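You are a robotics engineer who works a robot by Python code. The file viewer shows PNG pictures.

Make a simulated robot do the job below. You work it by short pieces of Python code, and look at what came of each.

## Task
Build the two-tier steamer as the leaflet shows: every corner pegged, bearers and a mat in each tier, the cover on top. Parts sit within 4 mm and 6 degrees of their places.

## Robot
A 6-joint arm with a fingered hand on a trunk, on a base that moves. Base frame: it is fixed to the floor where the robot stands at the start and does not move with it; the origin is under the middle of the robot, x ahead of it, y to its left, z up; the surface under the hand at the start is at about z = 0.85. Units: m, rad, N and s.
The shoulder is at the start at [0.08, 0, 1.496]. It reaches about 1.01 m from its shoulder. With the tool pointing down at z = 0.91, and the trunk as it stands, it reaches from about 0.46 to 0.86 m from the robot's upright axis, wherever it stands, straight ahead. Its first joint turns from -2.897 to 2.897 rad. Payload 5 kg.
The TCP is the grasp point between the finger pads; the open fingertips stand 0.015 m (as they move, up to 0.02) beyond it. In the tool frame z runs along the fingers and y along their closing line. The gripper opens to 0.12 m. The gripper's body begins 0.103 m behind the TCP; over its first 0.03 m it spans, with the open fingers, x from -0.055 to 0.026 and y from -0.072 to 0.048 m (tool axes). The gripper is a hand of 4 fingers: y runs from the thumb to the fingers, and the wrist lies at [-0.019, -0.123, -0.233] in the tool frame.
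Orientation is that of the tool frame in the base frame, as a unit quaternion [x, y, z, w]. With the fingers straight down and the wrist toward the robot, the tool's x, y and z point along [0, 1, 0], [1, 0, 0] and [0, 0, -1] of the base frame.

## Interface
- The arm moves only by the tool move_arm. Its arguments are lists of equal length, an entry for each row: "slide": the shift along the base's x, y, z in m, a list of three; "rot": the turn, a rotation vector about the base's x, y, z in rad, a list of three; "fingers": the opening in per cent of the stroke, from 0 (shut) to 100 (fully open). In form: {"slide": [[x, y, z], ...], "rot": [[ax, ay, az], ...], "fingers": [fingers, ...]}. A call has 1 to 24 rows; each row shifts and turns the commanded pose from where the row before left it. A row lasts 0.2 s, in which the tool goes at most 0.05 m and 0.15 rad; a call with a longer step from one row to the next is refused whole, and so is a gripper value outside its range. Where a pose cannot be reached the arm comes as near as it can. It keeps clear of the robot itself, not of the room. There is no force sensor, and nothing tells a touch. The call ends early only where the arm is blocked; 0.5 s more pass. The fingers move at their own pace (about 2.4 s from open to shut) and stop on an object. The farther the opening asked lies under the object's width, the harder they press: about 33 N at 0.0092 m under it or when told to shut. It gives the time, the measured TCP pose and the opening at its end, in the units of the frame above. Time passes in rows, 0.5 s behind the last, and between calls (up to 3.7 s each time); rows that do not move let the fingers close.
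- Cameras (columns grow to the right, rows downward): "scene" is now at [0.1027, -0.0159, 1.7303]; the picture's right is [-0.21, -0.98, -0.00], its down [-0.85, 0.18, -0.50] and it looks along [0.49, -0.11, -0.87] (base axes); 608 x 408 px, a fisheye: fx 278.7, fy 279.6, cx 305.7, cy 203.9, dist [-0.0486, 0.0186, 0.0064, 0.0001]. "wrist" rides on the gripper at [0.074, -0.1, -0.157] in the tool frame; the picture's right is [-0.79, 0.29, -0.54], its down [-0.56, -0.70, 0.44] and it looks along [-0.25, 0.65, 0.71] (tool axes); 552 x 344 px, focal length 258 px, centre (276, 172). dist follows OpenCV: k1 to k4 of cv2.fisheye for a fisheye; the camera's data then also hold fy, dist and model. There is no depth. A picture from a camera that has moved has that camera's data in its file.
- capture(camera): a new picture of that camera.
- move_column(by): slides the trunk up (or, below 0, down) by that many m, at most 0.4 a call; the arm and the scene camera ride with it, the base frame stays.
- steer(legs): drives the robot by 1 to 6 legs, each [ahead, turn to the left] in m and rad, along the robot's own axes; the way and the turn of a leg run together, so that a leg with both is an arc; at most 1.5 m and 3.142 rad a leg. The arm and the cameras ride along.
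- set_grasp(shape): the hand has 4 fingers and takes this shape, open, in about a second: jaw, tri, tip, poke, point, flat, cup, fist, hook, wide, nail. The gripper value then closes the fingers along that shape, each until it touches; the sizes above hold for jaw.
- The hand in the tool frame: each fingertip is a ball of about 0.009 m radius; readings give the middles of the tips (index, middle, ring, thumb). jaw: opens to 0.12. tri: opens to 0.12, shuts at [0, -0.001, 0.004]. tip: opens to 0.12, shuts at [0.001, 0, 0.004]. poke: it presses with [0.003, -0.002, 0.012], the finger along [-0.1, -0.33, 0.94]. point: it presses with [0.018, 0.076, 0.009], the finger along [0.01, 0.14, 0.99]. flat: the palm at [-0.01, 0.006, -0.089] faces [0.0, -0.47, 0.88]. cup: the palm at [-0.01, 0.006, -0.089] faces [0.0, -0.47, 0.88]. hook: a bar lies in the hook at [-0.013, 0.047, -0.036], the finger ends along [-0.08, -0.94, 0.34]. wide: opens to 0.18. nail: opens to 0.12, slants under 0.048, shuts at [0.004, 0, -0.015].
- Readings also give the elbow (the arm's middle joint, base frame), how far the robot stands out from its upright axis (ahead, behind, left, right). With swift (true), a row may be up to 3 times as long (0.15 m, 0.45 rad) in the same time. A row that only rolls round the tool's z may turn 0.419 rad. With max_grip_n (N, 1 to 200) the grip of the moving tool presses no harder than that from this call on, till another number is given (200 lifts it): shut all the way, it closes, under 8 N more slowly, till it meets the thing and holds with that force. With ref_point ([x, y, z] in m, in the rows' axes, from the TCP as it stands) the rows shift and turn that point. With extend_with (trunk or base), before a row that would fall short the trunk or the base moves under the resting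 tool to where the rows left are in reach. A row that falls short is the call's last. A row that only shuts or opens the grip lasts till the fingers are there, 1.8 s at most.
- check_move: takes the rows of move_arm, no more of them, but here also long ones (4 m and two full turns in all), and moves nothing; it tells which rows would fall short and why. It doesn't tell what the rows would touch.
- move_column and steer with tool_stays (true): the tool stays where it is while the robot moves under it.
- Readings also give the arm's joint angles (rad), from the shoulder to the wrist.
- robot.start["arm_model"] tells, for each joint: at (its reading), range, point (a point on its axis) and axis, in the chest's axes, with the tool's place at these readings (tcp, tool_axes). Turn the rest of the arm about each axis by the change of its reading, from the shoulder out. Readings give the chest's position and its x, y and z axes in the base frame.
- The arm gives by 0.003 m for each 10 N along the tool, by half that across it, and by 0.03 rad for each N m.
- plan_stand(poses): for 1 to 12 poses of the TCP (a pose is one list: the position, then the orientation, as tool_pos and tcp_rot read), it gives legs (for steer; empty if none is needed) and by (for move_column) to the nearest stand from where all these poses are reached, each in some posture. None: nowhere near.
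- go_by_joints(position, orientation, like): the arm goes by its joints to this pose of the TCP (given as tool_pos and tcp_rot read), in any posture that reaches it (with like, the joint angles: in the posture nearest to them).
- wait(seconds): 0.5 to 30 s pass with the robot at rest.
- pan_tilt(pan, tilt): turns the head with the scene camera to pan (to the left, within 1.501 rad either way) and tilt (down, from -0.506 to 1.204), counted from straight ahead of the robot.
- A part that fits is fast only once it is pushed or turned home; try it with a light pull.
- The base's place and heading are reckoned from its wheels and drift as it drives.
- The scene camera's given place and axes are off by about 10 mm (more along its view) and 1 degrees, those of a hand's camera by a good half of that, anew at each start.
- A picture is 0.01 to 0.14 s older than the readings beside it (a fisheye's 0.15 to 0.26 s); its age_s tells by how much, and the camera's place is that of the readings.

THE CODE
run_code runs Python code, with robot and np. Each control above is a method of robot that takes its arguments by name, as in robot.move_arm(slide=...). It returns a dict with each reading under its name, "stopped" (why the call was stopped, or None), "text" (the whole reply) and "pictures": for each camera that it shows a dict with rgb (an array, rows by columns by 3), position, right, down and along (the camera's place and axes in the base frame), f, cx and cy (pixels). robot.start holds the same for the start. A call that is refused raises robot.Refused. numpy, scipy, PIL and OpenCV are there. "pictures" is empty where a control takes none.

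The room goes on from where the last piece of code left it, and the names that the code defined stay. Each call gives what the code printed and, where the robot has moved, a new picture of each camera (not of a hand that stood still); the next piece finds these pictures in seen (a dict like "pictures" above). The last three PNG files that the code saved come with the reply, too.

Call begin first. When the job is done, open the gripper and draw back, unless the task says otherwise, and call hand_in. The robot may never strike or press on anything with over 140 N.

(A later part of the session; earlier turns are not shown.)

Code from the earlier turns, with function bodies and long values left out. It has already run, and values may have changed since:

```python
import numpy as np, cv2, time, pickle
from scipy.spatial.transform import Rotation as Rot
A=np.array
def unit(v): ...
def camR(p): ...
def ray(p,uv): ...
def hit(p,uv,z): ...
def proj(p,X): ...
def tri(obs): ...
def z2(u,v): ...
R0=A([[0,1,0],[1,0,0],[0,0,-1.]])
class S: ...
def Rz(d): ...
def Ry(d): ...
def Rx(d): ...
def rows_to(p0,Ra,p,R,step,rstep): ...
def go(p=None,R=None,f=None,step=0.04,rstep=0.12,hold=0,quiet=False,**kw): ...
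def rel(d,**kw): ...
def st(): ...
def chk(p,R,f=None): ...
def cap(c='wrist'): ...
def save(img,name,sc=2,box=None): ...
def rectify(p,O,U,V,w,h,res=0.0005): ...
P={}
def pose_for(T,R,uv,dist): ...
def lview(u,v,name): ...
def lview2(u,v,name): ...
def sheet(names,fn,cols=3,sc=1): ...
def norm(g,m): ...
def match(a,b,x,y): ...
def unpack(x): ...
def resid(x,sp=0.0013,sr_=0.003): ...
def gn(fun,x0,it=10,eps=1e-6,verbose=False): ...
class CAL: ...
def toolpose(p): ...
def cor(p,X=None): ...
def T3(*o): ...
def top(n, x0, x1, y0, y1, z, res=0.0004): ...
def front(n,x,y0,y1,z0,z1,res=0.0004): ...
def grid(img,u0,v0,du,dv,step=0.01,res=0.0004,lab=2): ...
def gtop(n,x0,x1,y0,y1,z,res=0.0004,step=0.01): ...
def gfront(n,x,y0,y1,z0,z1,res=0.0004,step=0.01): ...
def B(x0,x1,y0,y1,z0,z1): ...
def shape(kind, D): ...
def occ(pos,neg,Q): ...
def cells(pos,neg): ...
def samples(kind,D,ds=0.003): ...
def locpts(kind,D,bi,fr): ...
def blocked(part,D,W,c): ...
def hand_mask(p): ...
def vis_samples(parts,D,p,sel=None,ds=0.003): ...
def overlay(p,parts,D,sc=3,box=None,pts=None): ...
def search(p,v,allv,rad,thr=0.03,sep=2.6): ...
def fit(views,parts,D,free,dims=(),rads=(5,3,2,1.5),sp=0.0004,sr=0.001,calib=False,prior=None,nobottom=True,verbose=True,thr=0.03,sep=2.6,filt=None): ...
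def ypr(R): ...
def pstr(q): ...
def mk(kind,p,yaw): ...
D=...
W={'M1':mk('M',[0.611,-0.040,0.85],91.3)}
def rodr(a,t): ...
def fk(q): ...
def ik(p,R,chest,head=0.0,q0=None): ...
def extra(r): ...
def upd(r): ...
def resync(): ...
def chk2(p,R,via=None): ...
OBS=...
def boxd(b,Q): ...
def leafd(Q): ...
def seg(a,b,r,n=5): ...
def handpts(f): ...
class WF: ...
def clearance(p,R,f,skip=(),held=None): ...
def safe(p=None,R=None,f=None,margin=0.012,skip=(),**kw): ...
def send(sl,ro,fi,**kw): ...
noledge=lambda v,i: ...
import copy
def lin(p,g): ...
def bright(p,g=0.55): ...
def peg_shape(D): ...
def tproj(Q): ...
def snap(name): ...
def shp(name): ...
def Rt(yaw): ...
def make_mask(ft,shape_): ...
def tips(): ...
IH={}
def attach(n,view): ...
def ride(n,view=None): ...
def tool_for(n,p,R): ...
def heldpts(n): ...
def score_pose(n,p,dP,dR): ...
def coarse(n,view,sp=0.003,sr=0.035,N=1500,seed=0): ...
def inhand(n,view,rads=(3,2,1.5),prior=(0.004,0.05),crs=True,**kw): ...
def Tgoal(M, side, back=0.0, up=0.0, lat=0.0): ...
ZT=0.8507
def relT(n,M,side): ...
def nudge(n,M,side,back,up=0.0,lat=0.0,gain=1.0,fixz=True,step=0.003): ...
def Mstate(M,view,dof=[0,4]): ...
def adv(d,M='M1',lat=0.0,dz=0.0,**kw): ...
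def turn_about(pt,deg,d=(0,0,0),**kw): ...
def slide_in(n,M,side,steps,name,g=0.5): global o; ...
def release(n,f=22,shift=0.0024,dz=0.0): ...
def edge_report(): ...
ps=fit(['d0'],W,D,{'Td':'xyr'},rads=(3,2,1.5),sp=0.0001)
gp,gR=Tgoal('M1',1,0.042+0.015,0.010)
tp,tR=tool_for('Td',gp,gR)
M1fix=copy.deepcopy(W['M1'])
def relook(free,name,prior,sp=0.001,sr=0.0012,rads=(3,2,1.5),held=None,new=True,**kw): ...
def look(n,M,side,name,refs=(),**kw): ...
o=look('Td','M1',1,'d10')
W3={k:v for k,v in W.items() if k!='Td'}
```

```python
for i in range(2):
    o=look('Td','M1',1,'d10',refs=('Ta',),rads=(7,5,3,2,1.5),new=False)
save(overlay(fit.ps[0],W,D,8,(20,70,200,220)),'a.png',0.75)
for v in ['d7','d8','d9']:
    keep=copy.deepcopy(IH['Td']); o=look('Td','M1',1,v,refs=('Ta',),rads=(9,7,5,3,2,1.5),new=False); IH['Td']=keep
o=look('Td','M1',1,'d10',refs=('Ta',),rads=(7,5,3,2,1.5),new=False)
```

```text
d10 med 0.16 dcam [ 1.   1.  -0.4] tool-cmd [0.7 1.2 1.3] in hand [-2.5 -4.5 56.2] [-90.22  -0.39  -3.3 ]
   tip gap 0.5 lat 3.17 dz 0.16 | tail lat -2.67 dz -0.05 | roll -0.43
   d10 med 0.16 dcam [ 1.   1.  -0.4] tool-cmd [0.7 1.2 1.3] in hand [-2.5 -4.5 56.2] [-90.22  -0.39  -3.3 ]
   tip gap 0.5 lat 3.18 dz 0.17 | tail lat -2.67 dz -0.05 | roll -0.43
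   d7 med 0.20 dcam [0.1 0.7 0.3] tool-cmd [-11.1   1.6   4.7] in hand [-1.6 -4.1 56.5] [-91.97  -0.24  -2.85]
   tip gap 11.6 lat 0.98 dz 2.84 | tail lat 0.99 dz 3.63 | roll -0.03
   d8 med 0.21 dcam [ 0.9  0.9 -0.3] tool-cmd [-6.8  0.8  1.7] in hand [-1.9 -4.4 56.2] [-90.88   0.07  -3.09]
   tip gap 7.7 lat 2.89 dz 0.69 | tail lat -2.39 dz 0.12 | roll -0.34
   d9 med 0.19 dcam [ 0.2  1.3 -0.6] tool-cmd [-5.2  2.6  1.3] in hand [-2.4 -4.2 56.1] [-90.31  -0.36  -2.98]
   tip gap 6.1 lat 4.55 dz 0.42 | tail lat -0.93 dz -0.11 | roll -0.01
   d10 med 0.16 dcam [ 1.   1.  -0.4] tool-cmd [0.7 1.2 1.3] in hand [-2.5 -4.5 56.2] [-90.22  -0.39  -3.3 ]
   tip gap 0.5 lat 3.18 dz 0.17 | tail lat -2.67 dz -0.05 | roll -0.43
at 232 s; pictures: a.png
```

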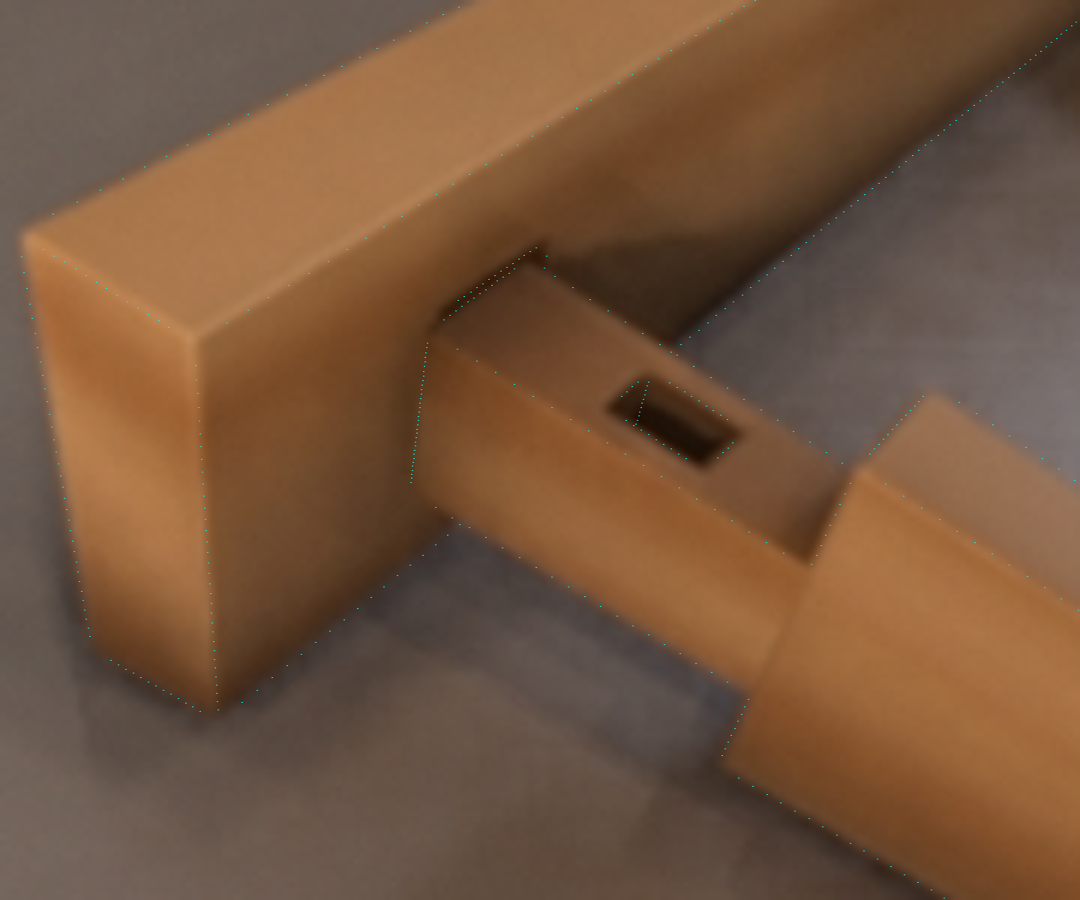

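```python
RAD=(7,5,3,2,1.5)
def look(n,M,side,name,refs=None,rads=RAD,**kw):
    refs=REFS if refs is None else refs
    relook({n:'all',M:'',**{r:'' for r in refs}},name,{n:(0.003,0.03)},held=n,nobottom=False,rads=rads,**kw); return relT(n,M,side)
REFS=('Ta',)
adv(-0.003,dz=0.001); o=look('Td','M1',1,'d11')
def trim(n,M,side,gap,g=0.8,dz=0.0,tail=0.0):
    m=W[M]; Rm=Rz(ypr(m['R'])[0]); tip=m['p']+Rm@A([side*0.105+o['lat'],0.007+o['gap'],0.035])
    ang=np.degrees((o['tlat']-tail-o['lat'])/0.28)
    turn_about(tip,g*ang,Rm@A([-g*o['lat'],g*(gap-o['gap']),dz]),step=0.002,rstep=0.008)
for i in range(4):
    trim('Td','M1',1,0.002); o=look('Td','M1',1,'d12')
    if abs(o['lat'])<0.00025 and abs(o['tlat'])<0.001: break
save(overlay(fit.ps[0],W,D,8,(20,70,200,220)),'a.png',0.75)
```

```text
d11 med 0.18 dcam [ 0.8  1.2 -0.1] tool-cmd [1.3 0.7 0.4] in hand [-2.2 -4.5 56.3] [-90.44  -0.43  -3.16]
   tip gap 2.5 lat 2.30 dz 0.43 | tail lat -2.57 dz -0.24 | roll -0.29
   d12 med 0.20 dcam [0.1 0.4 0. ] tool-cmd [0.6 0.6 0.7] in hand [-1.9 -4.3 56.2] [-89.74   0.    -2.94]
   tip gap 2.9 lat 2.22 dz 0.45 | tail lat -2.51 dz 0.51 | roll -0.22
   d12 med 0.21 dcam [-0.2  1.1 -0.2] tool-cmd [0.2 0.4 0.6] in hand [-1.9 -4.3 56.4] [-89.25   0.19  -2.98]
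   tip gap 2.8 lat 1.51 dz 0.48 | tail lat -1.88 dz -0.10 | roll -0.25
   d12 med 0.18 dcam [-0.2  1.3 -1.1] tool-cmd [ 0.9 -0.1  0.9] in hand [-2.3 -4.3 56.3] [-89.46  -0.31  -2.92]
   tip gap 1.3 lat -0.67 dz 0.88 | tail lat -0.31 dz 0.24 | roll -0.12
   d12 med 0.18 dcam [0.6 1.2 0.3] tool-cmd [1.9 0.5 0.7] in hand [-2.3 -3.9 56.2] [-89.71  -0.29  -2.45]
   tip gap 0.9 lat -0.54 dz 0.73 | tail lat 1.15 dz 0.15 | roll 0.43
at 235 s; pictures: scene, wrist, a.png
```

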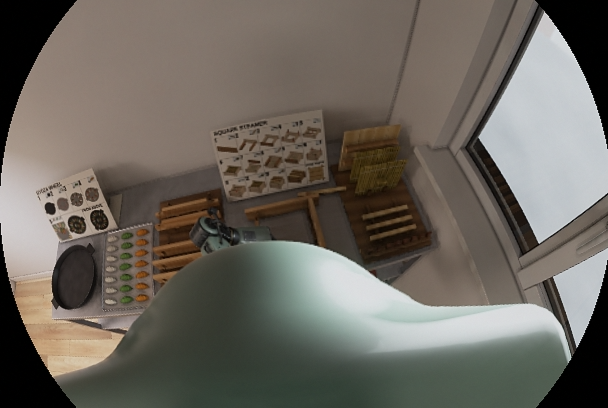

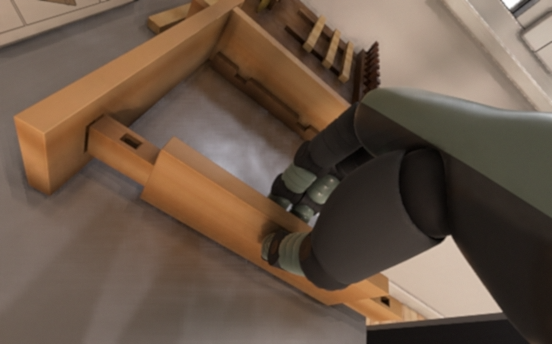

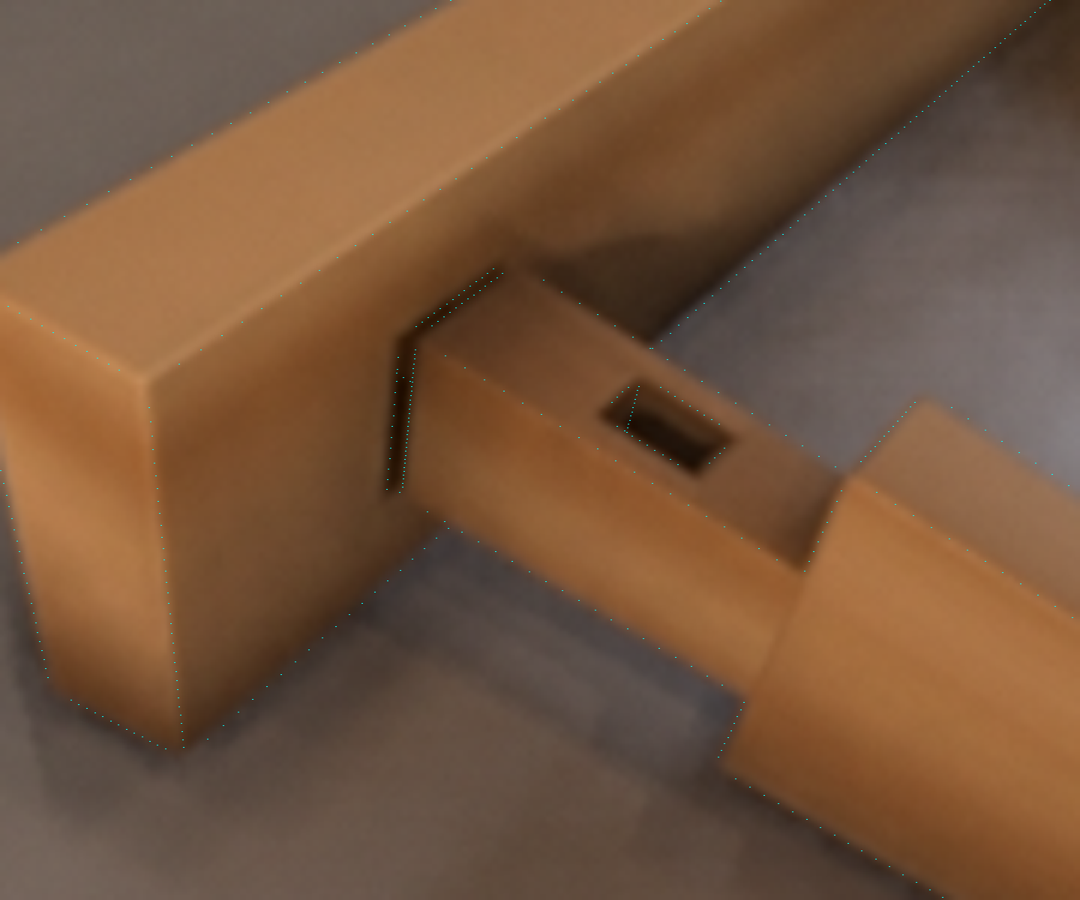

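```python
def pitch_tip(M,deg):
    ax=Rz(ypr(W[M]['R'])[0])@A([1,0,0]); dR=Rot.from_rotvec(np.radians(deg)*ax).as_matrix(); return dR
go(S.cp+[0,0.0007,-0.0002],pitch_tip('M1',0.15)@S.cR,hold=1,quiet=True); o=look('Td','M1',1,'d13')
for i in range(3):
    e=o['lat']-0.5*o['dz']
    if abs(e)<0.0003: break
    adv(0,lat=-0.8*e); o=look('Td','M1',1,'d13')
ims=[overlay(fit.ps[0],W,D,6,(40,80,160,190))]
if abs(o['lat']-0.5*o['dz'])<0.0004:
    for i in range(2):
        adv(0.002); o=look('Td','M1',1,'d14_%d'%i); q=fit.ps[0]; ims.append(overlay(q,W,D,6,(40,80,160,190))); m=Mstate('M1',q)
        if abs(ypr(m['R'])[2])>1.0: break
save(np.hstack(ims),'a.png',0.8)
```

```text
d13 med 0.19 dcam [ 0.4  0.5 -1.2] tool-cmd [1.9 0.9 1.1] in hand [-1.9 -3.9 56.2] [-90.07   0.12  -2.32]
   tip gap 0.9 lat -0.07 dz 0.93 | tail lat 3.06 dz 0.48 | roll 0.37
   d13 med 0.19 dcam [ 0.3  0.5 -1.2] tool-cmd [1.9 0.4 1.1] in hand [-1.8 -4.  56.2] [-90.05   0.15  -2.46]
   tip gap 0.9 lat -0.08 dz 1.05 | tail lat 2.97 dz 0.40 | roll 0.22
   d13 med 0.19 dcam [ 0.3  0.6 -1. ] tool-cmd [2.  0.7 0.9] in hand [-2.  -3.4 56.8] [-90.29  -0.25  -2.24]
   tip gap 0.7 lat -0.47 dz -0.55 | tail lat 4.09 dz 0.57 | roll 0.50
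   d14_0 med 0.20 dcam [ 0.3  0.4 -1.2] tool-cmd [0.7 0.6 1. ] in hand [-2.  -4.  56.7] [-90.25  -0.17  -2.75]
   tip gap 0.1 lat -0.09 dz -0.51 | tail lat 3.99 dz 0.78 | roll -0.01
    M1 now [0.1 0.  0. ] [ 0.01  0.   -0.13]
   d14_1 med 0.19 dcam [-0.2  0.8 -0.7] tool-cmd [0.1 0.9 0.8] in hand [-1.9 -3.9 56.9] [-90.36  -0.14  -2.69]
   tip gap -1.4 lat -0.02 dz -0.65 | tail lat 4.53 dz 0.13 | roll 0.08
    M1 now [-0.1  0.1  0. ] [ 0.04 -0.01  0.16]
at 238 s; pictures: scene, wrist, a.png
```

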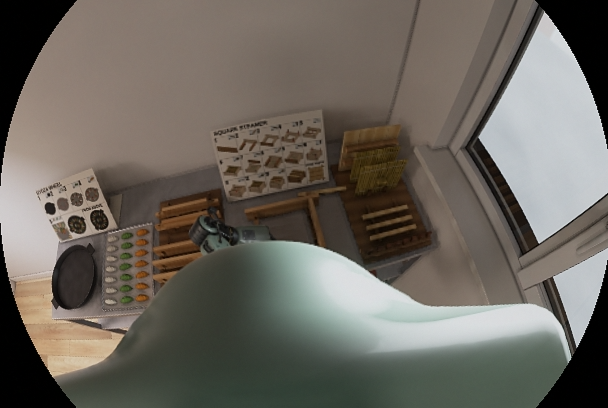

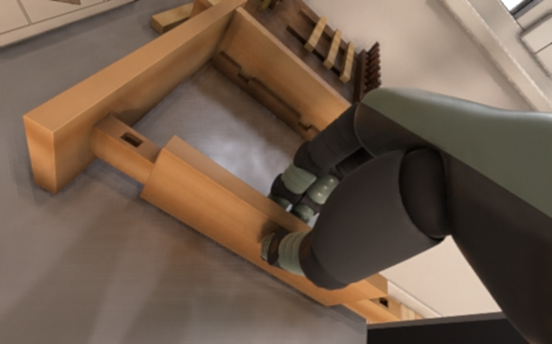

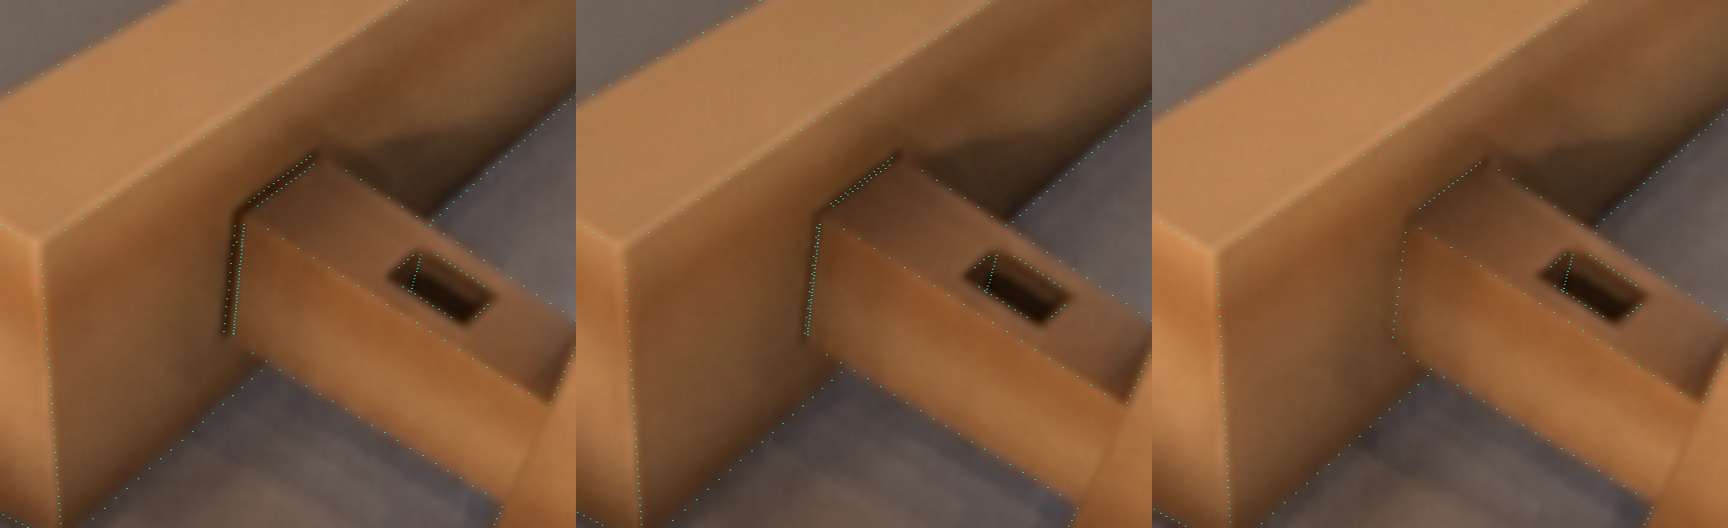

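```python
def slide_in(n,M,side,steps,name,g=0.4,tail=0.0,over=0.0):
    global o
    for i,d in enumerate(steps):
        m=W[M]; Rm=Rz(ypr(m['R'])[0]); mort=m['p']+Rm@A([side*0.105,0,0.035])
        ang=np.degrees((o['tlat']-tail-o['lat'])/0.28)
        s_=np.clip(-(o['gap']+0.007)/0.28,0,1); latm=(o['lat']*(1-s_)+o['tlat']*s_)-0.5*o['dz']
        dd=min(d,o['gap']+0.042+over)
        turn_about(mort,np.clip(g*ang,-0.25,0.25),Rm@A([-g*latm,-dd,0]),step=0.002)
        o=look(n,M,side,name+'_%d'%i); q=fit.ps[0]; m2=Mstate(M,q)
        if abs(ypr(m2['R'])[2])>1.2 or np.linalg.norm(m2['p']-m['p'])>0.001 or abs(ypr(m2['R'])[0]-ypr(m['R'])[0])>0.45: print('back board moved'); break
    return q
q=slide_in('Td','M1',1,[0.003,0.004,0.005,0.006,0.007,0.007,0.005],'d15',tail=0.004)
save(overlay(q,W,D,3,(0,0,460,344)),'a.png',1)
```

```text
d15_0 med 0.19 dcam [-0.3  0.8 -0.5] tool-cmd [0.3 0.7 1.1] in hand [-1.8 -4.1 56.8] [-90.2    0.05  -2.72]
   tip gap -4.6 lat 0.05 dz 0.25 | tail lat 3.82 dz 0.01 | roll -0.02
    M1 now [ 0.2 -0.   0. ] [ 0.01  0.01 -0.18]
   d15_1 med 0.19 dcam [ 0.9  0.6 -0.8] tool-cmd [1.4 0.4 1. ] in hand [-1.8 -4.3 56.5] [-90.15   0.12  -2.96]
   tip gap -9.6 lat 0.08 dz 0.42 | tail lat 3.62 dz 0.05 | roll -0.24
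    M1 now [0.1 0.  0. ] [ 0.02  0.01 -0.18]
   d15_2 med 0.19 dcam [ 0.2  0.  -0.7] tool-cmd [1.1 0.4 1.2] in hand [-1.8 -4.4 56.7] [-90.21   0.13  -3.04]
   tip gap -14.3 lat 0.10 dz 0.49 | tail lat 3.98 dz 0.06 | roll -0.33
    M1 now [0.2 0.1 0. ] [ 0.04  0.01 -0.15]
   d15_3 med 0.17 dcam [ 0.   1.6 -0.4] tool-cmd [0.4 0.9 0.9] in hand [-1.9 -4.1 57.2] [-90.43  -0.15  -3.04]
   tip gap -19.7 lat -0.50 dz -0.84 | tail lat 4.83 dz -0.15 | roll -0.30
    M1 now [ 0.2 -0.1  0. ] [-0.01  0.01 -0.22]
   d15_4 med 0.18 dcam [ 1.   0.8 -0.7] tool-cmd [1.4 0.5 0.8] in hand [-1.6 -4.5 56.5] [-90.03   0.17  -2.9 ]
   tip gap -27.8 lat 0.42 dz 0.25 | tail lat 3.55 dz -0.16 | roll -0.11
    M1 now [0.1 0.1 0. ] [ 0.04  0.   -0.13]
   d15_5 med 0.19 dcam [ 0.4  0.9 -0.7] tool-cmd [ 0.2 -0.3  0.6] in hand [-1.8 -4.5 56.4] [-89.78   0.11  -3.03]
   tip gap -33.5 lat 0.15 dz 0.11 | tail lat 2.10 dz -0.30 | roll -0.27
    M1 now [ 0.1 -0.1  0. ] [-0.03  0.01 -0.19]
   d15_6 med 0.18 dcam [-0.5  0.1 -0.7] tool-cmd [ 2.  -0.1  1.2] in hand [-1.6 -4.6 56.3] [-89.24   0.4   -2.97]
   tip gap -40.3 lat 0.77 dz 1.27 | tail lat 2.17 dz 0.18 | roll 0.10
    M1 now [0.1 0.1 0. ] [ 0.01  0.01 -0.16]
at 245 s; pictures: scene, wrist, a.png
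```

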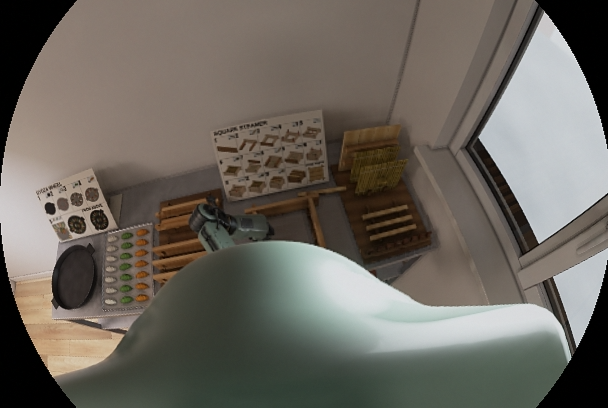

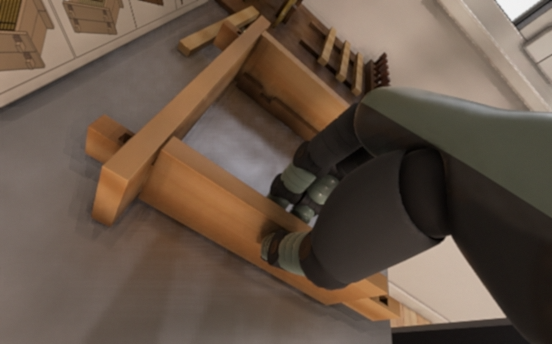

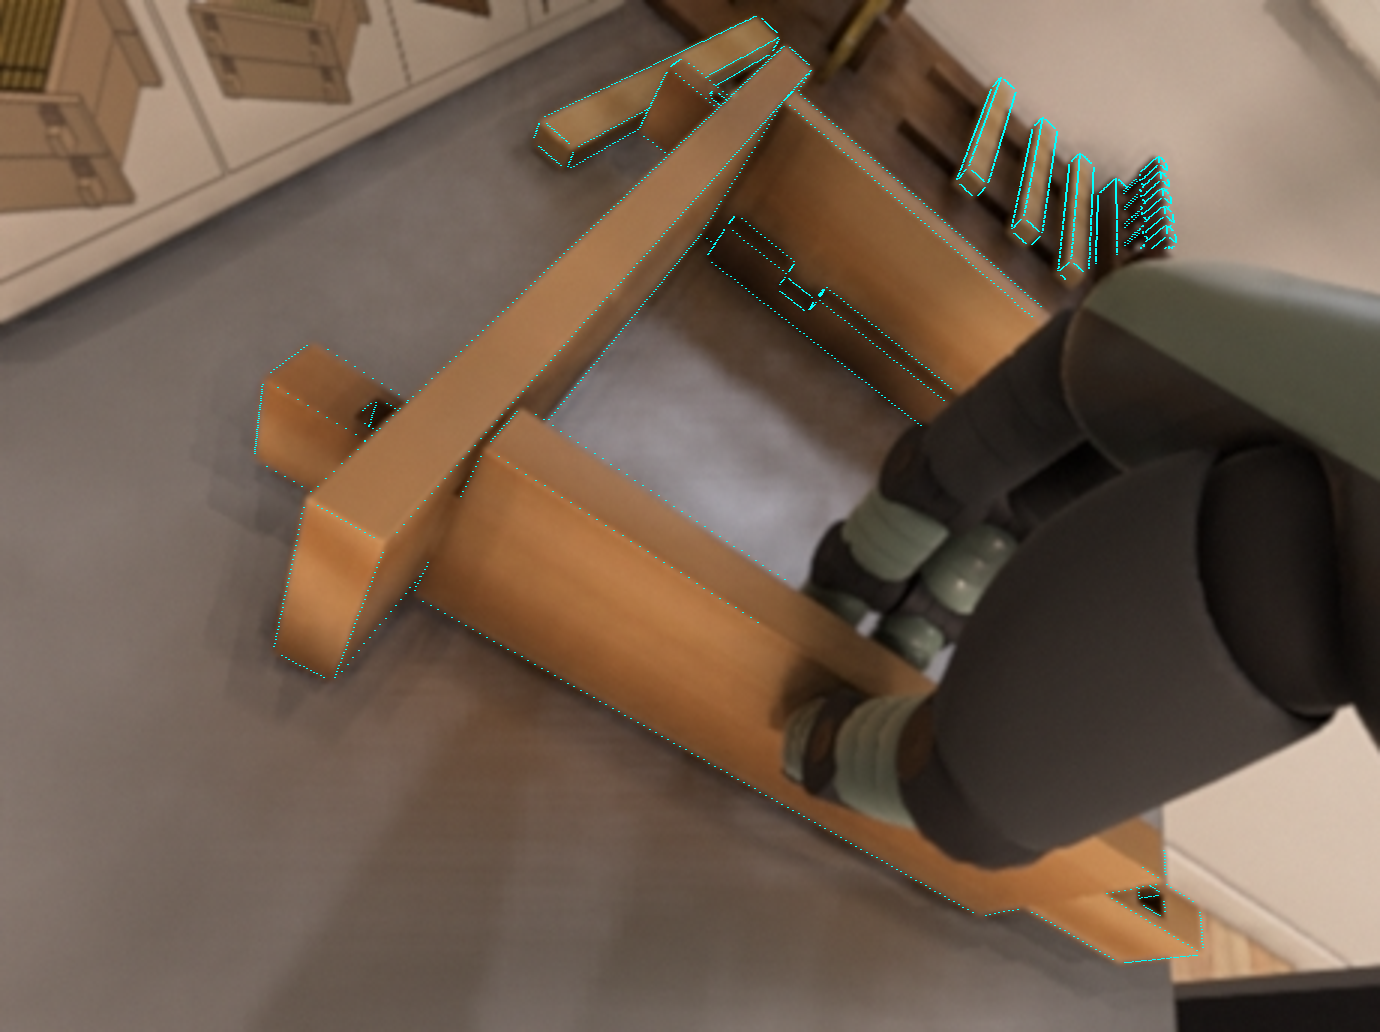

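```python
adv(0.0022,step=0.0012); o=look('Td','M1',1,'d16'); Mstate('M1',fit.ps[0])
if o['gap']>-0.0418:
    adv(o['gap']+0.0426,step=0.0012); o=look('Td','M1',1,'d16'); Mstate('M1',fit.ps[0])
release('Td',shift=0.0012); snap('d17')
rel([0,0,0.03],step=0.012)
OBS['TL']=B(0.36,0.65,0.04,0.075,0.85,0.922)
safe([0.50,0.05,0.97],Rt(-65),hold=2,margin=0.005); snap('d18')
safe([0.42,0.02,1.0],Rt(-45),hold=2); snap('d19')
safe([0.42,-0.14,1.0],Rt(-40),hold=2); snap('d20')
safe([0.46,-0.12,1.0],Rt(25),hold=2); snap('d21')
safe([0.43,-0.22,1.0],Rt(20),hold=2); snap('d22')
for n in['Td','Ta','M1']: W[n]['R']=Rz(ypr(W[n]['R'])[0]); W[n]['p'][2]=ZT
ps=fit(['d18','d19','d20','d21','d22'],W,D,{'Ta':'xyr','Td':'xyr','M1':'xyr'},rads=RAD,sp=0.0008); relT('Ta','M1',-1); relT('Td','M1',1); print(np.round(fit.dv[:,:3]*1e3,1))
save(np.hstack([overlay(ps[2],W,D,2,(0,0,400,344)),overlay(ps[3],W,D,2,(0,0,400,344))]),'a.png',1)
```

```text
d16 med 0.17 dcam [-0.7 -0.2 -1.1] tool-cmd [ 0.4 -0.2  0.7] in hand [-1.7 -4.4 56.2] [-89.43   0.31  -2.84]
   tip gap -40.8 lat 0.39 dz 0.57 | tail lat 2.23 dz -0.04 | roll 0.15
    M1 now [0.1 0.  0. ] [-0.03  0.01 -0.17]
   d16 med 0.22 dcam [-1.4 -0.6 -1.1] tool-cmd [ 0.  -0.9  0.6] in hand [-1.5 -4.7 56.6] [-89.64  -0.08  -3.4 ]
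   tip gap -42.6 lat -0.66 dz -0.94 | tail lat 1.90 dz 0.45 | roll -0.46
    M1 now [-0.  -0.1  0. ] [-0.18  0.   -0.11]
t 248.6 p [0.5039 0.0604 0.9079] err mm [-0.7 -0.4  1.3] rot err deg [-0.05  0.31 -0.06] w 0.0256
t 249.7 p [0.5059 0.0599 0.9371] err mm [ 1.3 -0.9  0.5] rot err deg [-0.05  0.31 -0.06] w 0.0256
t 251.1 p [0.4996 0.0499 0.9694] err mm [-0.4 -0.1 -0.6] rot err deg [ 0.05  0.08 -0.16] w 0.0256
t 252.5 p [0.4228 0.0186 1.0033] err mm [ 2.8 -1.4  3.3] rot err deg [ 0.03 -0.   -0.54] w 0.0256
Traceback (most recent call last):
  File "code55", line 10, in <module>
    safe([0.42,-0.14,1.0],Rt(-40),hold=2); snap('d20')
    ~~~~^^^^^^^^^^^^^^^^^^^^^^^^^^^^^^^^^
RuntimeError: reach: would fall short: row 1, 2 (row 1: the arm would meet the robot's body; short by 0.077 m and 0.035 rad; the last pose is in reach with the trunk moved by -0.1 m; with extend_with the robot looks for a place from which the rows are in reach)
at 253 s; pictures: scene, wrist
```

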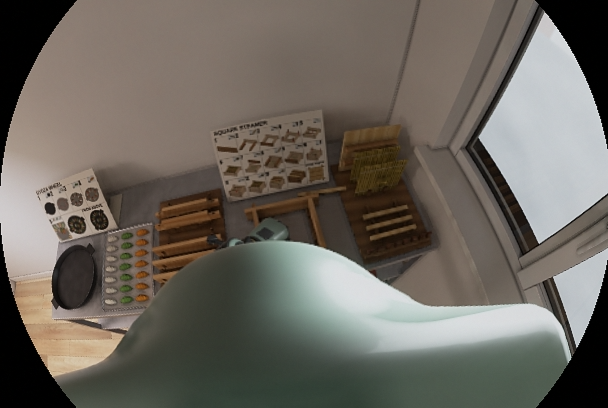

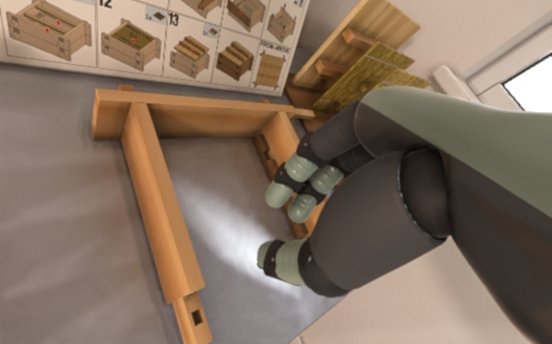

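```python
safe([0.52,0.0,1.04],Rt(-20),quiet=True)
safe([0.52,-0.13,1.0],Rt(25),hold=2); snap('d21')
ims=[]
for pan in(1.5,-1.5):
    upd(robot.pan_tilt(pan=pan,tilt=0.9)); upd(robot.wait(seconds=0.5)); ims.append(cap('scene')['rgb'])
upd(robot.pan_tilt(pan=-0.1,tilt=1.0))
save(np.hstack(ims),'a.png',1.3)
```

```text
t 257.1 p [ 0.5225 -0.1318  0.9973] err mm [ 2.5 -1.8 -2.7] rot err deg [ 0.17  0.05 -0.66] w 0.0256
at 265 s; pictures: scene, wrist, a.png
```

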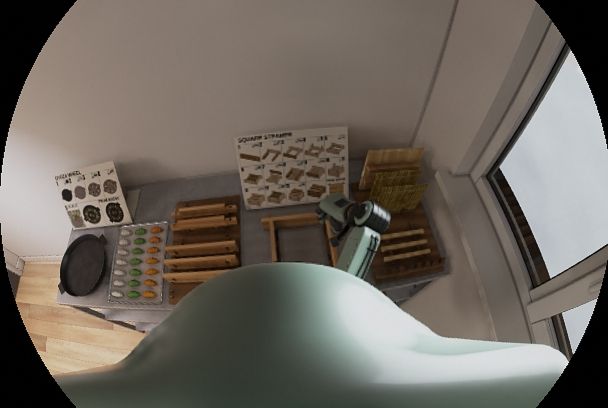

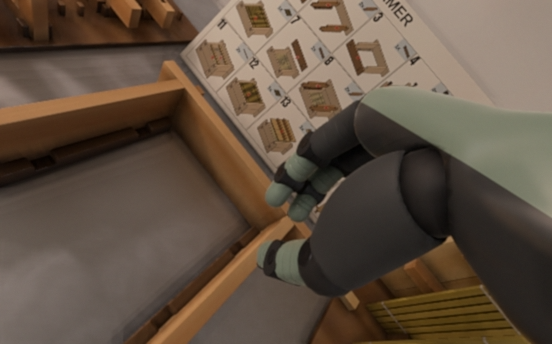

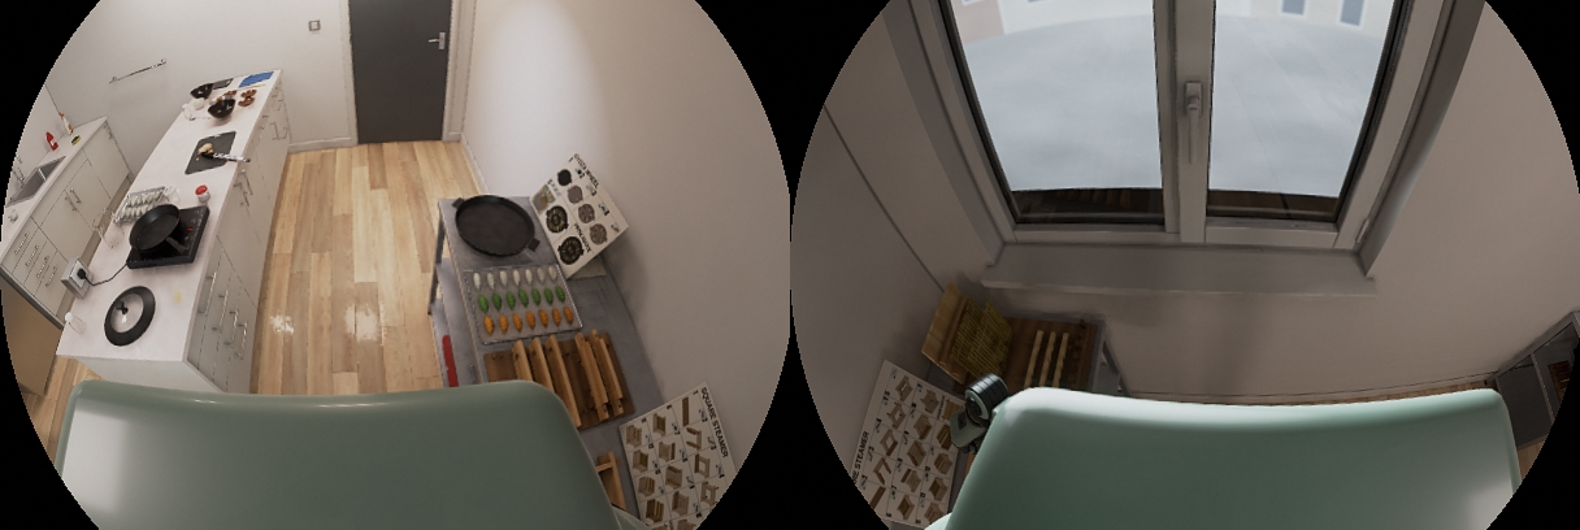

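```python
for n in['Td','Ta','M1']: W[n]['R']=Rz(ypr(W[n]['R'])[0]); W[n]['p'][2]=ZT
ps=fit(['d18','d19','d21'],W,D,{'Ta':'xyr','Td':'xyr','M1':'xyr'},rads=RAD,sp=0.0008); relT('Ta','M1',-1); relT('Td','M1',1)
safe([0.58,-0.05,1.04],Rt(0),quiet=True)
r=upd(robot.steer(legs=[[-0.12,0]])); print(r['robot x, y, heading'],r['chest position']); resync(); st()
vs_=[([0.44,0.0,1.0],Rt(-40)),([0.38,-0.13,1.0],Rt(-35)),([0.36,-0.10,0.99],Rt(5)),([0.42,-0.13,1.0],Rt(30)),([0.40,-0.24,1.0],Rt(20))]
vn=[]
for i,(p,R) in enumerate(vs_):
    try: safe(p,R,hold=2); snap('e%d'%i); vn.append('e%d'%i)
    except RuntimeError as e: print(e)
old=copy.deepcopy(W)
ps=fit(vn,W,D,{'Ta':'xyr','Td':'xyr','M1':'xyr'},rads=(10,7,5,3,2,1.5),sp=0.0008); relT('Ta','M1',-1); relT('Td','M1',1); print(np.round(fit.dv[:,:3]*1e3,1))
save(np.hstack([overlay(ps[1],W,D,2,(0,0,400,344)),overlay(ps[2],W,D,2,(0,0,400,344))]),'a.png',1)
```

```text
fit: n 1687 med|e| 0.21 px inl 0.84
   Ta p [ 509.8 -148.5  850.7] ypr [1.27 0.   0.  ] sd [0.5 0.5 0. ] [0.   0.   0.11] n 433
   Td p [504.1  60.9 850.7] ypr [-178.51    0.      0.  ] sd [0.5 0.5 0. ] [0.   0.   0.06] n 665
   M1 p [611.8 -41.3 850.7] ypr [91.62  0.    0.  ] sd [0.5 0.5 0. ] [0.   0.   0.09] n 589
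   tip gap -42.0 lat -0.09 dz -0.00 | tail lat 1.61 dz -0.00 | roll 0.00
   tip gap -42.2 lat -0.05 dz -0.00 | tail lat 0.59 dz -0.00 | roll 0.00
[-0.1151, -0.0002, 0.0] [-0.1167, 0.0009, 1.5505]
t 268.7 p [ 0.4687 -0.0489  1.0364] err mm [0.2 0.3 0.7] rot err deg [0.   0.03 0.16] w 0.0256
t 270.5 p [0.4372 0.0001 1.0032] err mm [-2.8  0.1  3.2] rot err deg [-0.18  0.05 -0.21] w 0.0256
t 272.0 p [ 0.3787 -0.1318  1.002 ] err mm [-1.3 -1.8  2. ] rot err deg [-0.13 -0.19 -0.08] w 0.0256
t 274.2 p [ 0.3582 -0.101   0.9911] err mm [-1.8 -1.   1.1] rot err deg [-0.2  -0.33 -0.06] w 0.0256
t 275.8 p [ 0.4166 -0.1307  1.0042] err mm [-3.4 -0.7  4.2] rot err deg [ 0.04 -0.01 -0.16] w 0.0256
t 277.3 p [ 0.3982 -0.241   1.0017] err mm [-1.8 -1.   1.7] rot err deg [-0.06 -0.38  0.2 ] w 0.0256
fit: n 3315 med|e| 0.20 px inl 0.85
   Ta p [ 512.3 -148.3  850.7] ypr [1.37 0.   0.  ] sd [0.4 0.4 0. ] [0.   0.   0.06] n 1000
   Td p [506.3  61.8 850.7] ypr [-178.5    0.     0. ] sd [0.4 0.4 0. ] [0.   0.   0.05] n 1390
   M1 p [614.3 -40.5 850.7] ypr [91.71  0.    0.  ] sd [0.4 0.4 0. ] [0.   0.   0.11] n 925
   tip gap -41.8 lat -0.52 dz -0.00 | tail lat 1.13 dz -0.00 | roll 0.00
   tip gap -42.1 lat -0.07 dz -0.00 | tail lat 0.92 dz -0.00 | roll 0.00
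[[ 1.1 -0.1 -1.5]
 [-0.1  0.5 -0.3]
 [ 0.2 -0.1 -0.2]
 [-0.6  0.5 -0.1]
 [-0.5 -0.8  0.3]]
at 277 s; pictures: scene, wrist, a.png
```

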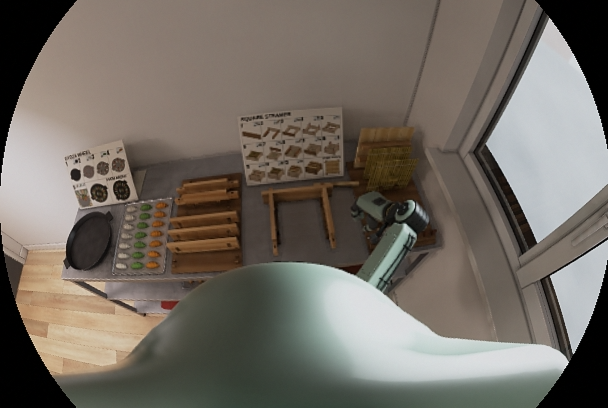

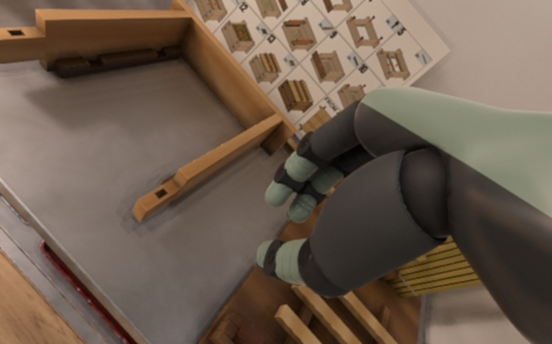

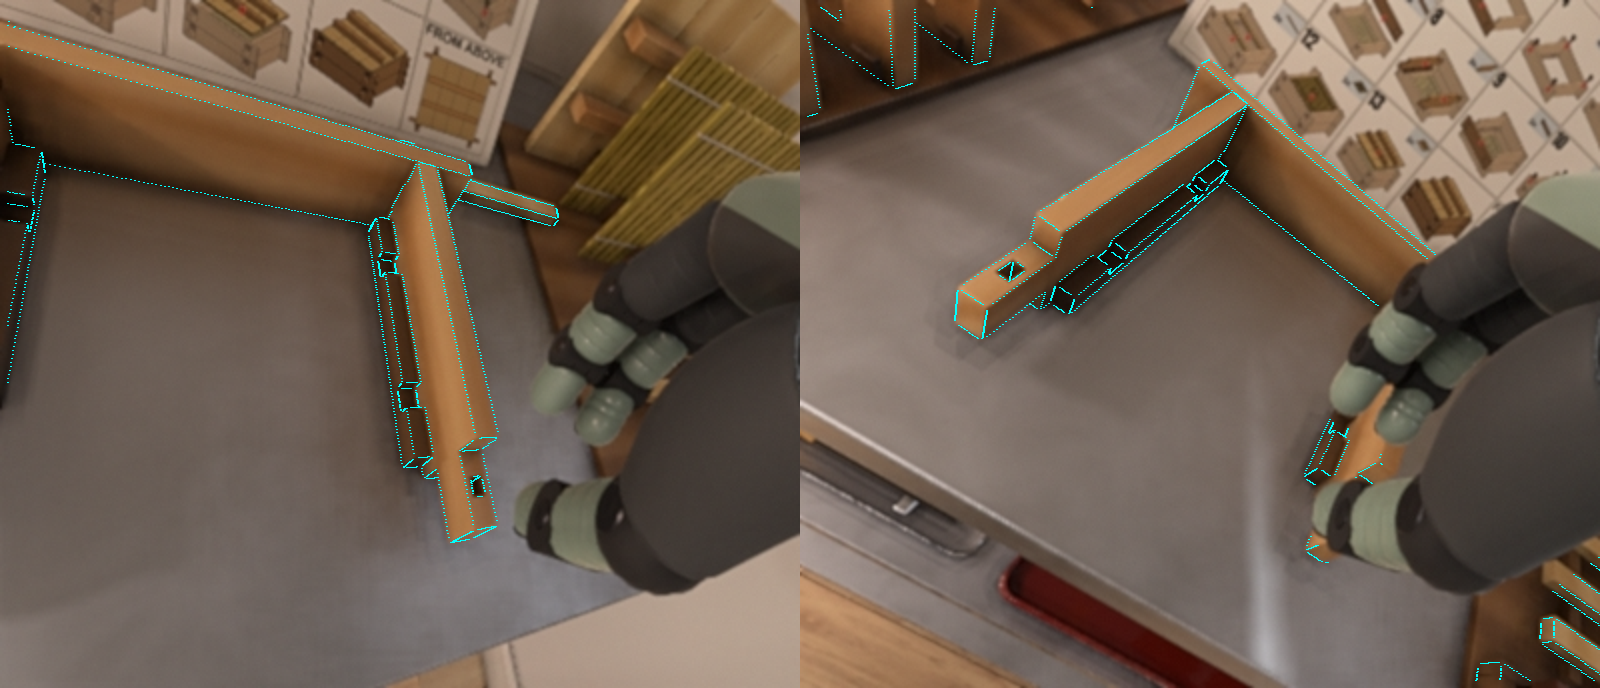

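```python
sh=A([0.0024,0.0006,0])
for n in W:
    if n not in('Ta','Td','M1'): W[n]['p']=W[n]['p']+sh
S.cp=S.cp+A([-0.0022,-0.0007,0.0024])
def pick_board(n,name,others=(),yaw=None,depth=0.015,grip=12,dx=0.0,lift=0.10):
    t=W[n]; y=(ypr(t['R'])[0]%180)-90 if yaw is None else yaw; Rg=Rt(y)
    def goal(): return W[n]['p']+[0,0,0.07-depth+0.004]+Rz(y)@A([0.001,dx,0])
    safe(goal()+[0,0,0.10],Rg,f=21,quiet=True)
    safe(goal()+[0,0,0.045],Rg,hold=1,quiet=True,skip=('lrack',)); snap(name+'0')
    fit([name+'0'],W,D,{k:'xyr' for k in (n,)+tuple(others)},rads=RAD,sp=0.0002)
    e=S.p-S.cp; e[2]=0
    go(goal()-0.5*e,step=0.012,hold=1)
    go(f=0,max_grip_n=grip,hold=2); print(S.ft[[0,1,3]].ravel()); snap(name+'2'); attach(n,name+'2'); inhand(n,name+'2')
    rel([0,0,0.02],step=0.006,quiet=True)
    rel([0,0,lift-0.02],step=0.02,hold=1); snap(name+'3'); q=inhand(n,name+'3'); S.held=heldpts(n); return q
safe([0.42,0.1,1.02],Rt(1.5),quiet=True)
q=pick_board('M2','m',others=('M3','M4'))
save(overlay(q,W,D,2.5,(0,40,460,344)),'a.png',1)
```

```text
fit: n 494 med|e| 0.19 px inl 0.88
   M2 p [411.8 332.8 861.7] ypr [91.39  0.    0.  ] sd [0.3 0.3 0. ] [0.   0.   0.08] n 213
   M3 p [465.5 334.2 861.7] ypr [91.34  0.    0.  ] sd [0.6 0.4 0. ] [0.   0.   0.29] n 146
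   M4 p [520.  335.7 861.1] ypr [91.45  0.    0.  ] sd [0.7 0.4 0. ] [0.   0.   0.36] n 135
t 284.2 p [0.4115 0.334  0.9202] err mm [-1.   0.8 -0.5] rot err deg [-0.11 -0.16 -0.34] w 0.0246
t 285.7 p [0.4115 0.3341 0.9197] err mm [-1.   0.9 -1. ] rot err deg [-0.11 -0.16 -0.34] w 0.0092
[ 0.012   0.0128  0.005  -0.0108  0.013   0.004   0.     -0.0149  0.0029]
fit: n 322 med|e| 0.18 px inl 0.92
   M2 p [412.1 333.3 861.9] ypr [91.84  0.09  0.6 ] sd [0.2 0.1 0.3] [0.17 0.2  0.12] n 322
   in hand [-0.1 -3.5 57.8] [90.55  0.05  3.77]
t 288.1 p [0.4124 0.3336 1.0198] err mm [-0.1  0.4 -0.9] rot err deg [-0.03 -0.24 -0.33] w 0.0097
fit: n 325 med|e| 0.20 px inl 0.91
   M2 p [411.7 333.1 961.5] ypr [92.46  0.16  0.22] sd [0.2 0.1 0.2] [0.17 0.2  0.11] n 325
   in hand [-0.4 -3.2 58.1] [91.15  0.21  3.49]
at 288 s; pictures: scene, wrist, a.png
```

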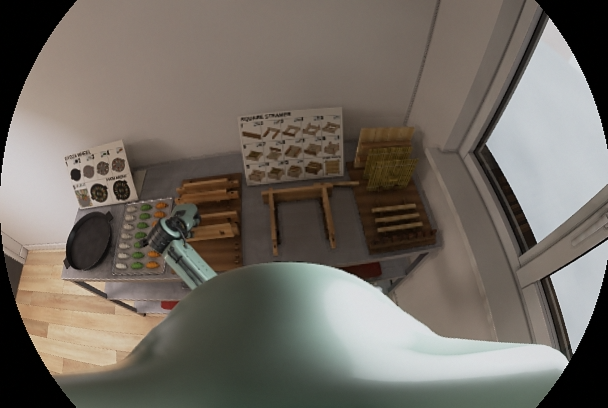

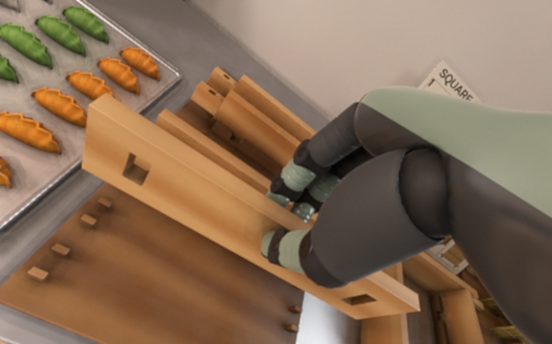

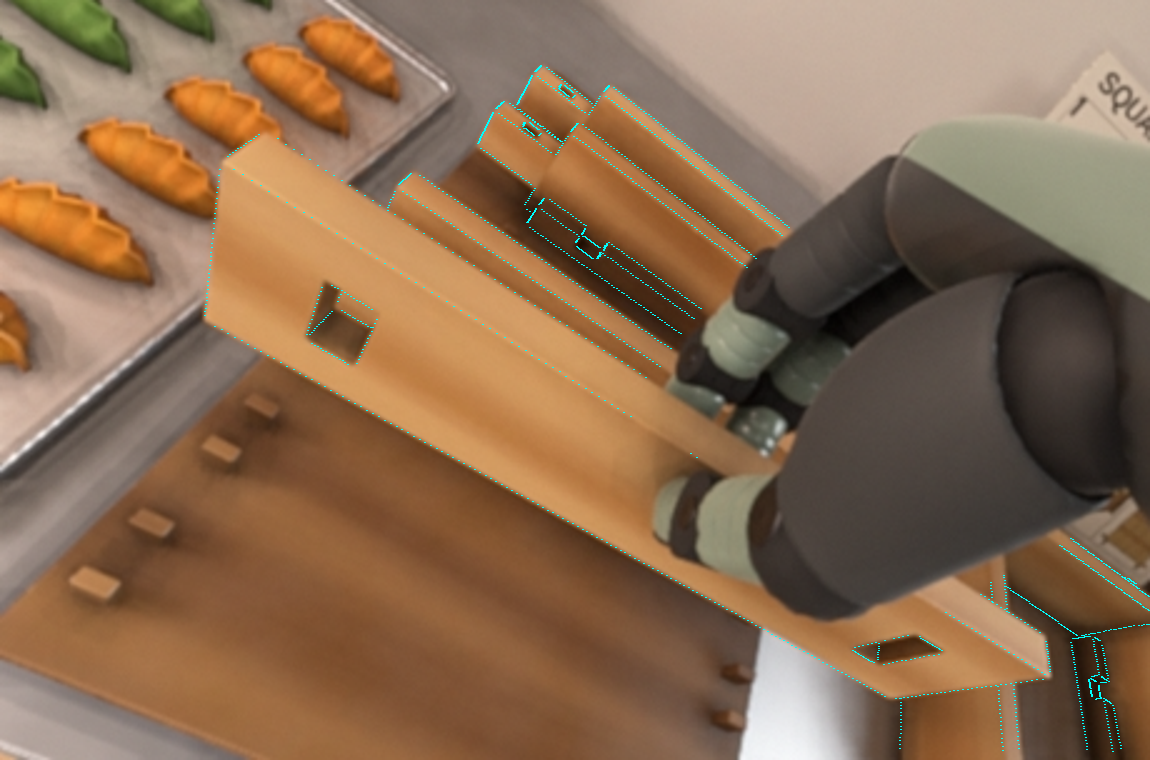

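```python
def tail_pt(T,ext=0.14):
    t=W[T]; ex=t['R'][:,0]; ex=ex*(1 if ex[0]<0 else -1); return t['p']+t['R']@A([0,0,0.035])+ex*ext
def Mgoal(TL,TR,gap,up=0.0,lat=0.0):
    a,b=tail_pt(TL),tail_pt(TR); ex=a-b; ex[2]=0; y=np.degrees(np.arctan2(ex[1],ex[0])); R=Rz(y)
    return (a+b)/2+R@A([lat,gap+0.007,up-0.035]),R
def relM(n,TL,TR):
    m=W[n]; out={}
    for k,T,sd in(('L',TL,1),('R',TR,-1)):
        d=m['R'].T@(tail_pt(T)-m['p']); out[k]=A([-d[1]-0.007,sd*0.105-d[0],0.035-d[2]])   # gap, board's lateral offset, board's height offset
    out['roll']=ypr(m['R'])[2]
    print('   L gap %.1f lat %.2f dz %.2f | R gap %.1f lat %.2f dz %.2f | roll %.2f'%(*out['L']*1e3,*out['R']*1e3,out['roll'])); return out
def lookM(n,TL,TR,name,refs=(),rads=RAD,**kw):
    relook({n:'all',TL:'',TR:'',**{r:'' for r in refs}},name,{n:(0.003,0.03)},held=n,nobottom=False,rads=rads,**kw); return relM(n,TL,TR)
def nudge_to(n,gp,gR,gain=1.0,fixz=True,step=0.003,dz=0.0):
    t=W[n]; rv=Rot.from_matrix(gR@t['R'].T).as_rotvec()
    if not fixz: rv[:2]=0
    dR=Rot.from_rotvec(gain*rv).as_matrix(); c=t['p']+t['R']@A([0,0,0.035]); g=gp+gR@A([0,0,0.035]); d=gain*(g-c)
    if not fixz: d[2]=0
    d[2]+=dz; go(S.cp+c+d+dR@(S.tp-c)-S.tp,dR@S.cR,step=step,rstep=0.01,hold=1,quiet=True)
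gp,gR=Mgoal('Td','Ta',0.015,0.010); tp,tR=tool_for('M2',gp,gR); print(tp)
safe([0.38,0.1,1.02],step=0.03,quiet=True)
safe([tp[0],tp[1],1.01],tR,step=0.025,quiet=True)
OBS['TL']=B(0.364,0.65,0.04,0.072,0.85,0.922); OBS['TR']=B(0.37,0.655,-0.16,-0.125,0.85,0.922)
safe(tp,tR,step=0.015,hold=2,margin=0.005); snap('m4'); inhand('M2','m4')
o=lookM('M2','Td','Ta','m4',refs=('M1',),new=False)
nudge_to('M2',*Mgoal('Td','Ta',0.008,0.003)); o=lookM('M2','Td','Ta','m5',refs=('M1',))
save(overlay(fit.ps[0],W,D,3,(0,0,460,344)),'a.png',1)
```

```text
[ 0.347  -0.0473  0.9189]
Traceback (most recent call last):
  File "code59", line 25, in <module>
    safe(tp,tR,step=0.015,hold=2,margin=0.005); snap('m4'); inhand('M2','m4')
    ~~~~^^^^^^^^^^^^^^^^^^^^^^^^^^^^^^^^^^^^^^
RuntimeError: reach: would fall short: row 1 (row 1: the arm would meet the robot's body; short by 0.065 m and 0.0 rad; the last pose is in reach with the trunk moved by -0.1 m; with extend_with the robot looks for a place from which the rows are in reach)
at 292 s; pictures: scene, wrist
```

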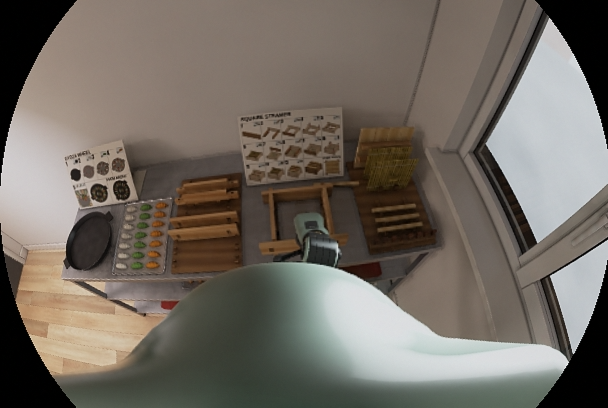

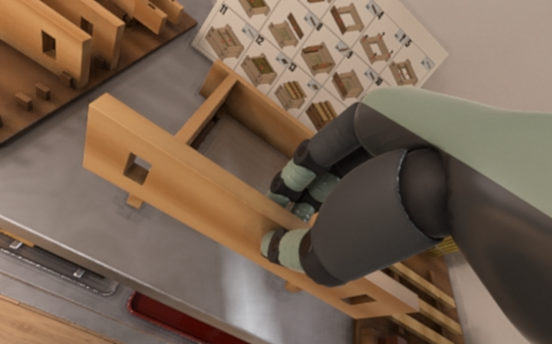

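```python
def column(by):
    r=upd(robot.move_column(by=by,tool_stays=True)); upd(robot.wait(seconds=0.5)); print('chest',r['chest position'],'elbow',r['elbow']); st(); resync()
column(-0.10)
print(chk2(tp,tR),chk2(tp-[0,0,0.012],tR))
safe(tp,tR,step=0.015,hold=2,margin=0.005); snap('m4'); inhand('M2','m4')
o=lookM('M2','Td','Ta','m4',refs=('M1',),new=False)
nudge_to('M2',*Mgoal('Td','Ta',0.008,0.003)); o=lookM('M2','Td','Ta','m5',refs=('M1',))
save(overlay(fit.ps[0],W,D,3,(0,0,460,344)),'a.png',1); print(S.r['joint angles'],S.r['elbow'])
```

```text
chest [-0.1191, -0.0006, 1.45] elbow [-0.0646, 0.0097, 1.0419]
t 294.6 p [ 0.3454 -0.0463  1.0101] err mm [-1.6  1.   0.1] rot err deg [-0.13 -0.24  0.07] w 0.0085
every row is in reach every row is in reach
t 296.4 p [ 0.3473 -0.0455  0.9199] err mm [0.3 1.8 1. ] rot err deg [-0.05 -0.16  0.07] w 0.0085
fit: n 311 med|e| 0.17 px inl 0.94
   M2 p [348.2 -46.5 860.9] ypr [91.68  0.06 -1.23] sd [0.2 0.1 0.2] [0.17 0.2  0.11] n 311
   in hand [-0.4 -2.2 58.3] [91.07  0.17  2.41]
   m4 med 0.17 dcam [ 0.  -0.4 -0.5] tool-cmd [-0.2  0.7 -0.2] in hand [-0.4 -2.2 58.3] [91.07  0.16  2.41]
   L gap 14.6 lat 0.72 dz 10.09 | R gap 14.5 lat 0.51 dz 10.23 | roll -1.25
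   m5 med 0.17 dcam [-0.3 -0.3 -0.4] tool-cmd [-0.6  0.2  0. ] in hand [-0.4 -2.1 58.4] [91.08  0.15  2.38]
   L gap 8.4 lat -0.29 dz 3.47 | R gap 8.4 lat -0.50 dz 2.76 | roll 0.25
[0.262, -0.234, 0.0, 2.201, 0.18, -1.307, -0.255] [-0.0965, 0.0172, 1.0447]
at 298 s; pictures: scene, wrist, a.png
```

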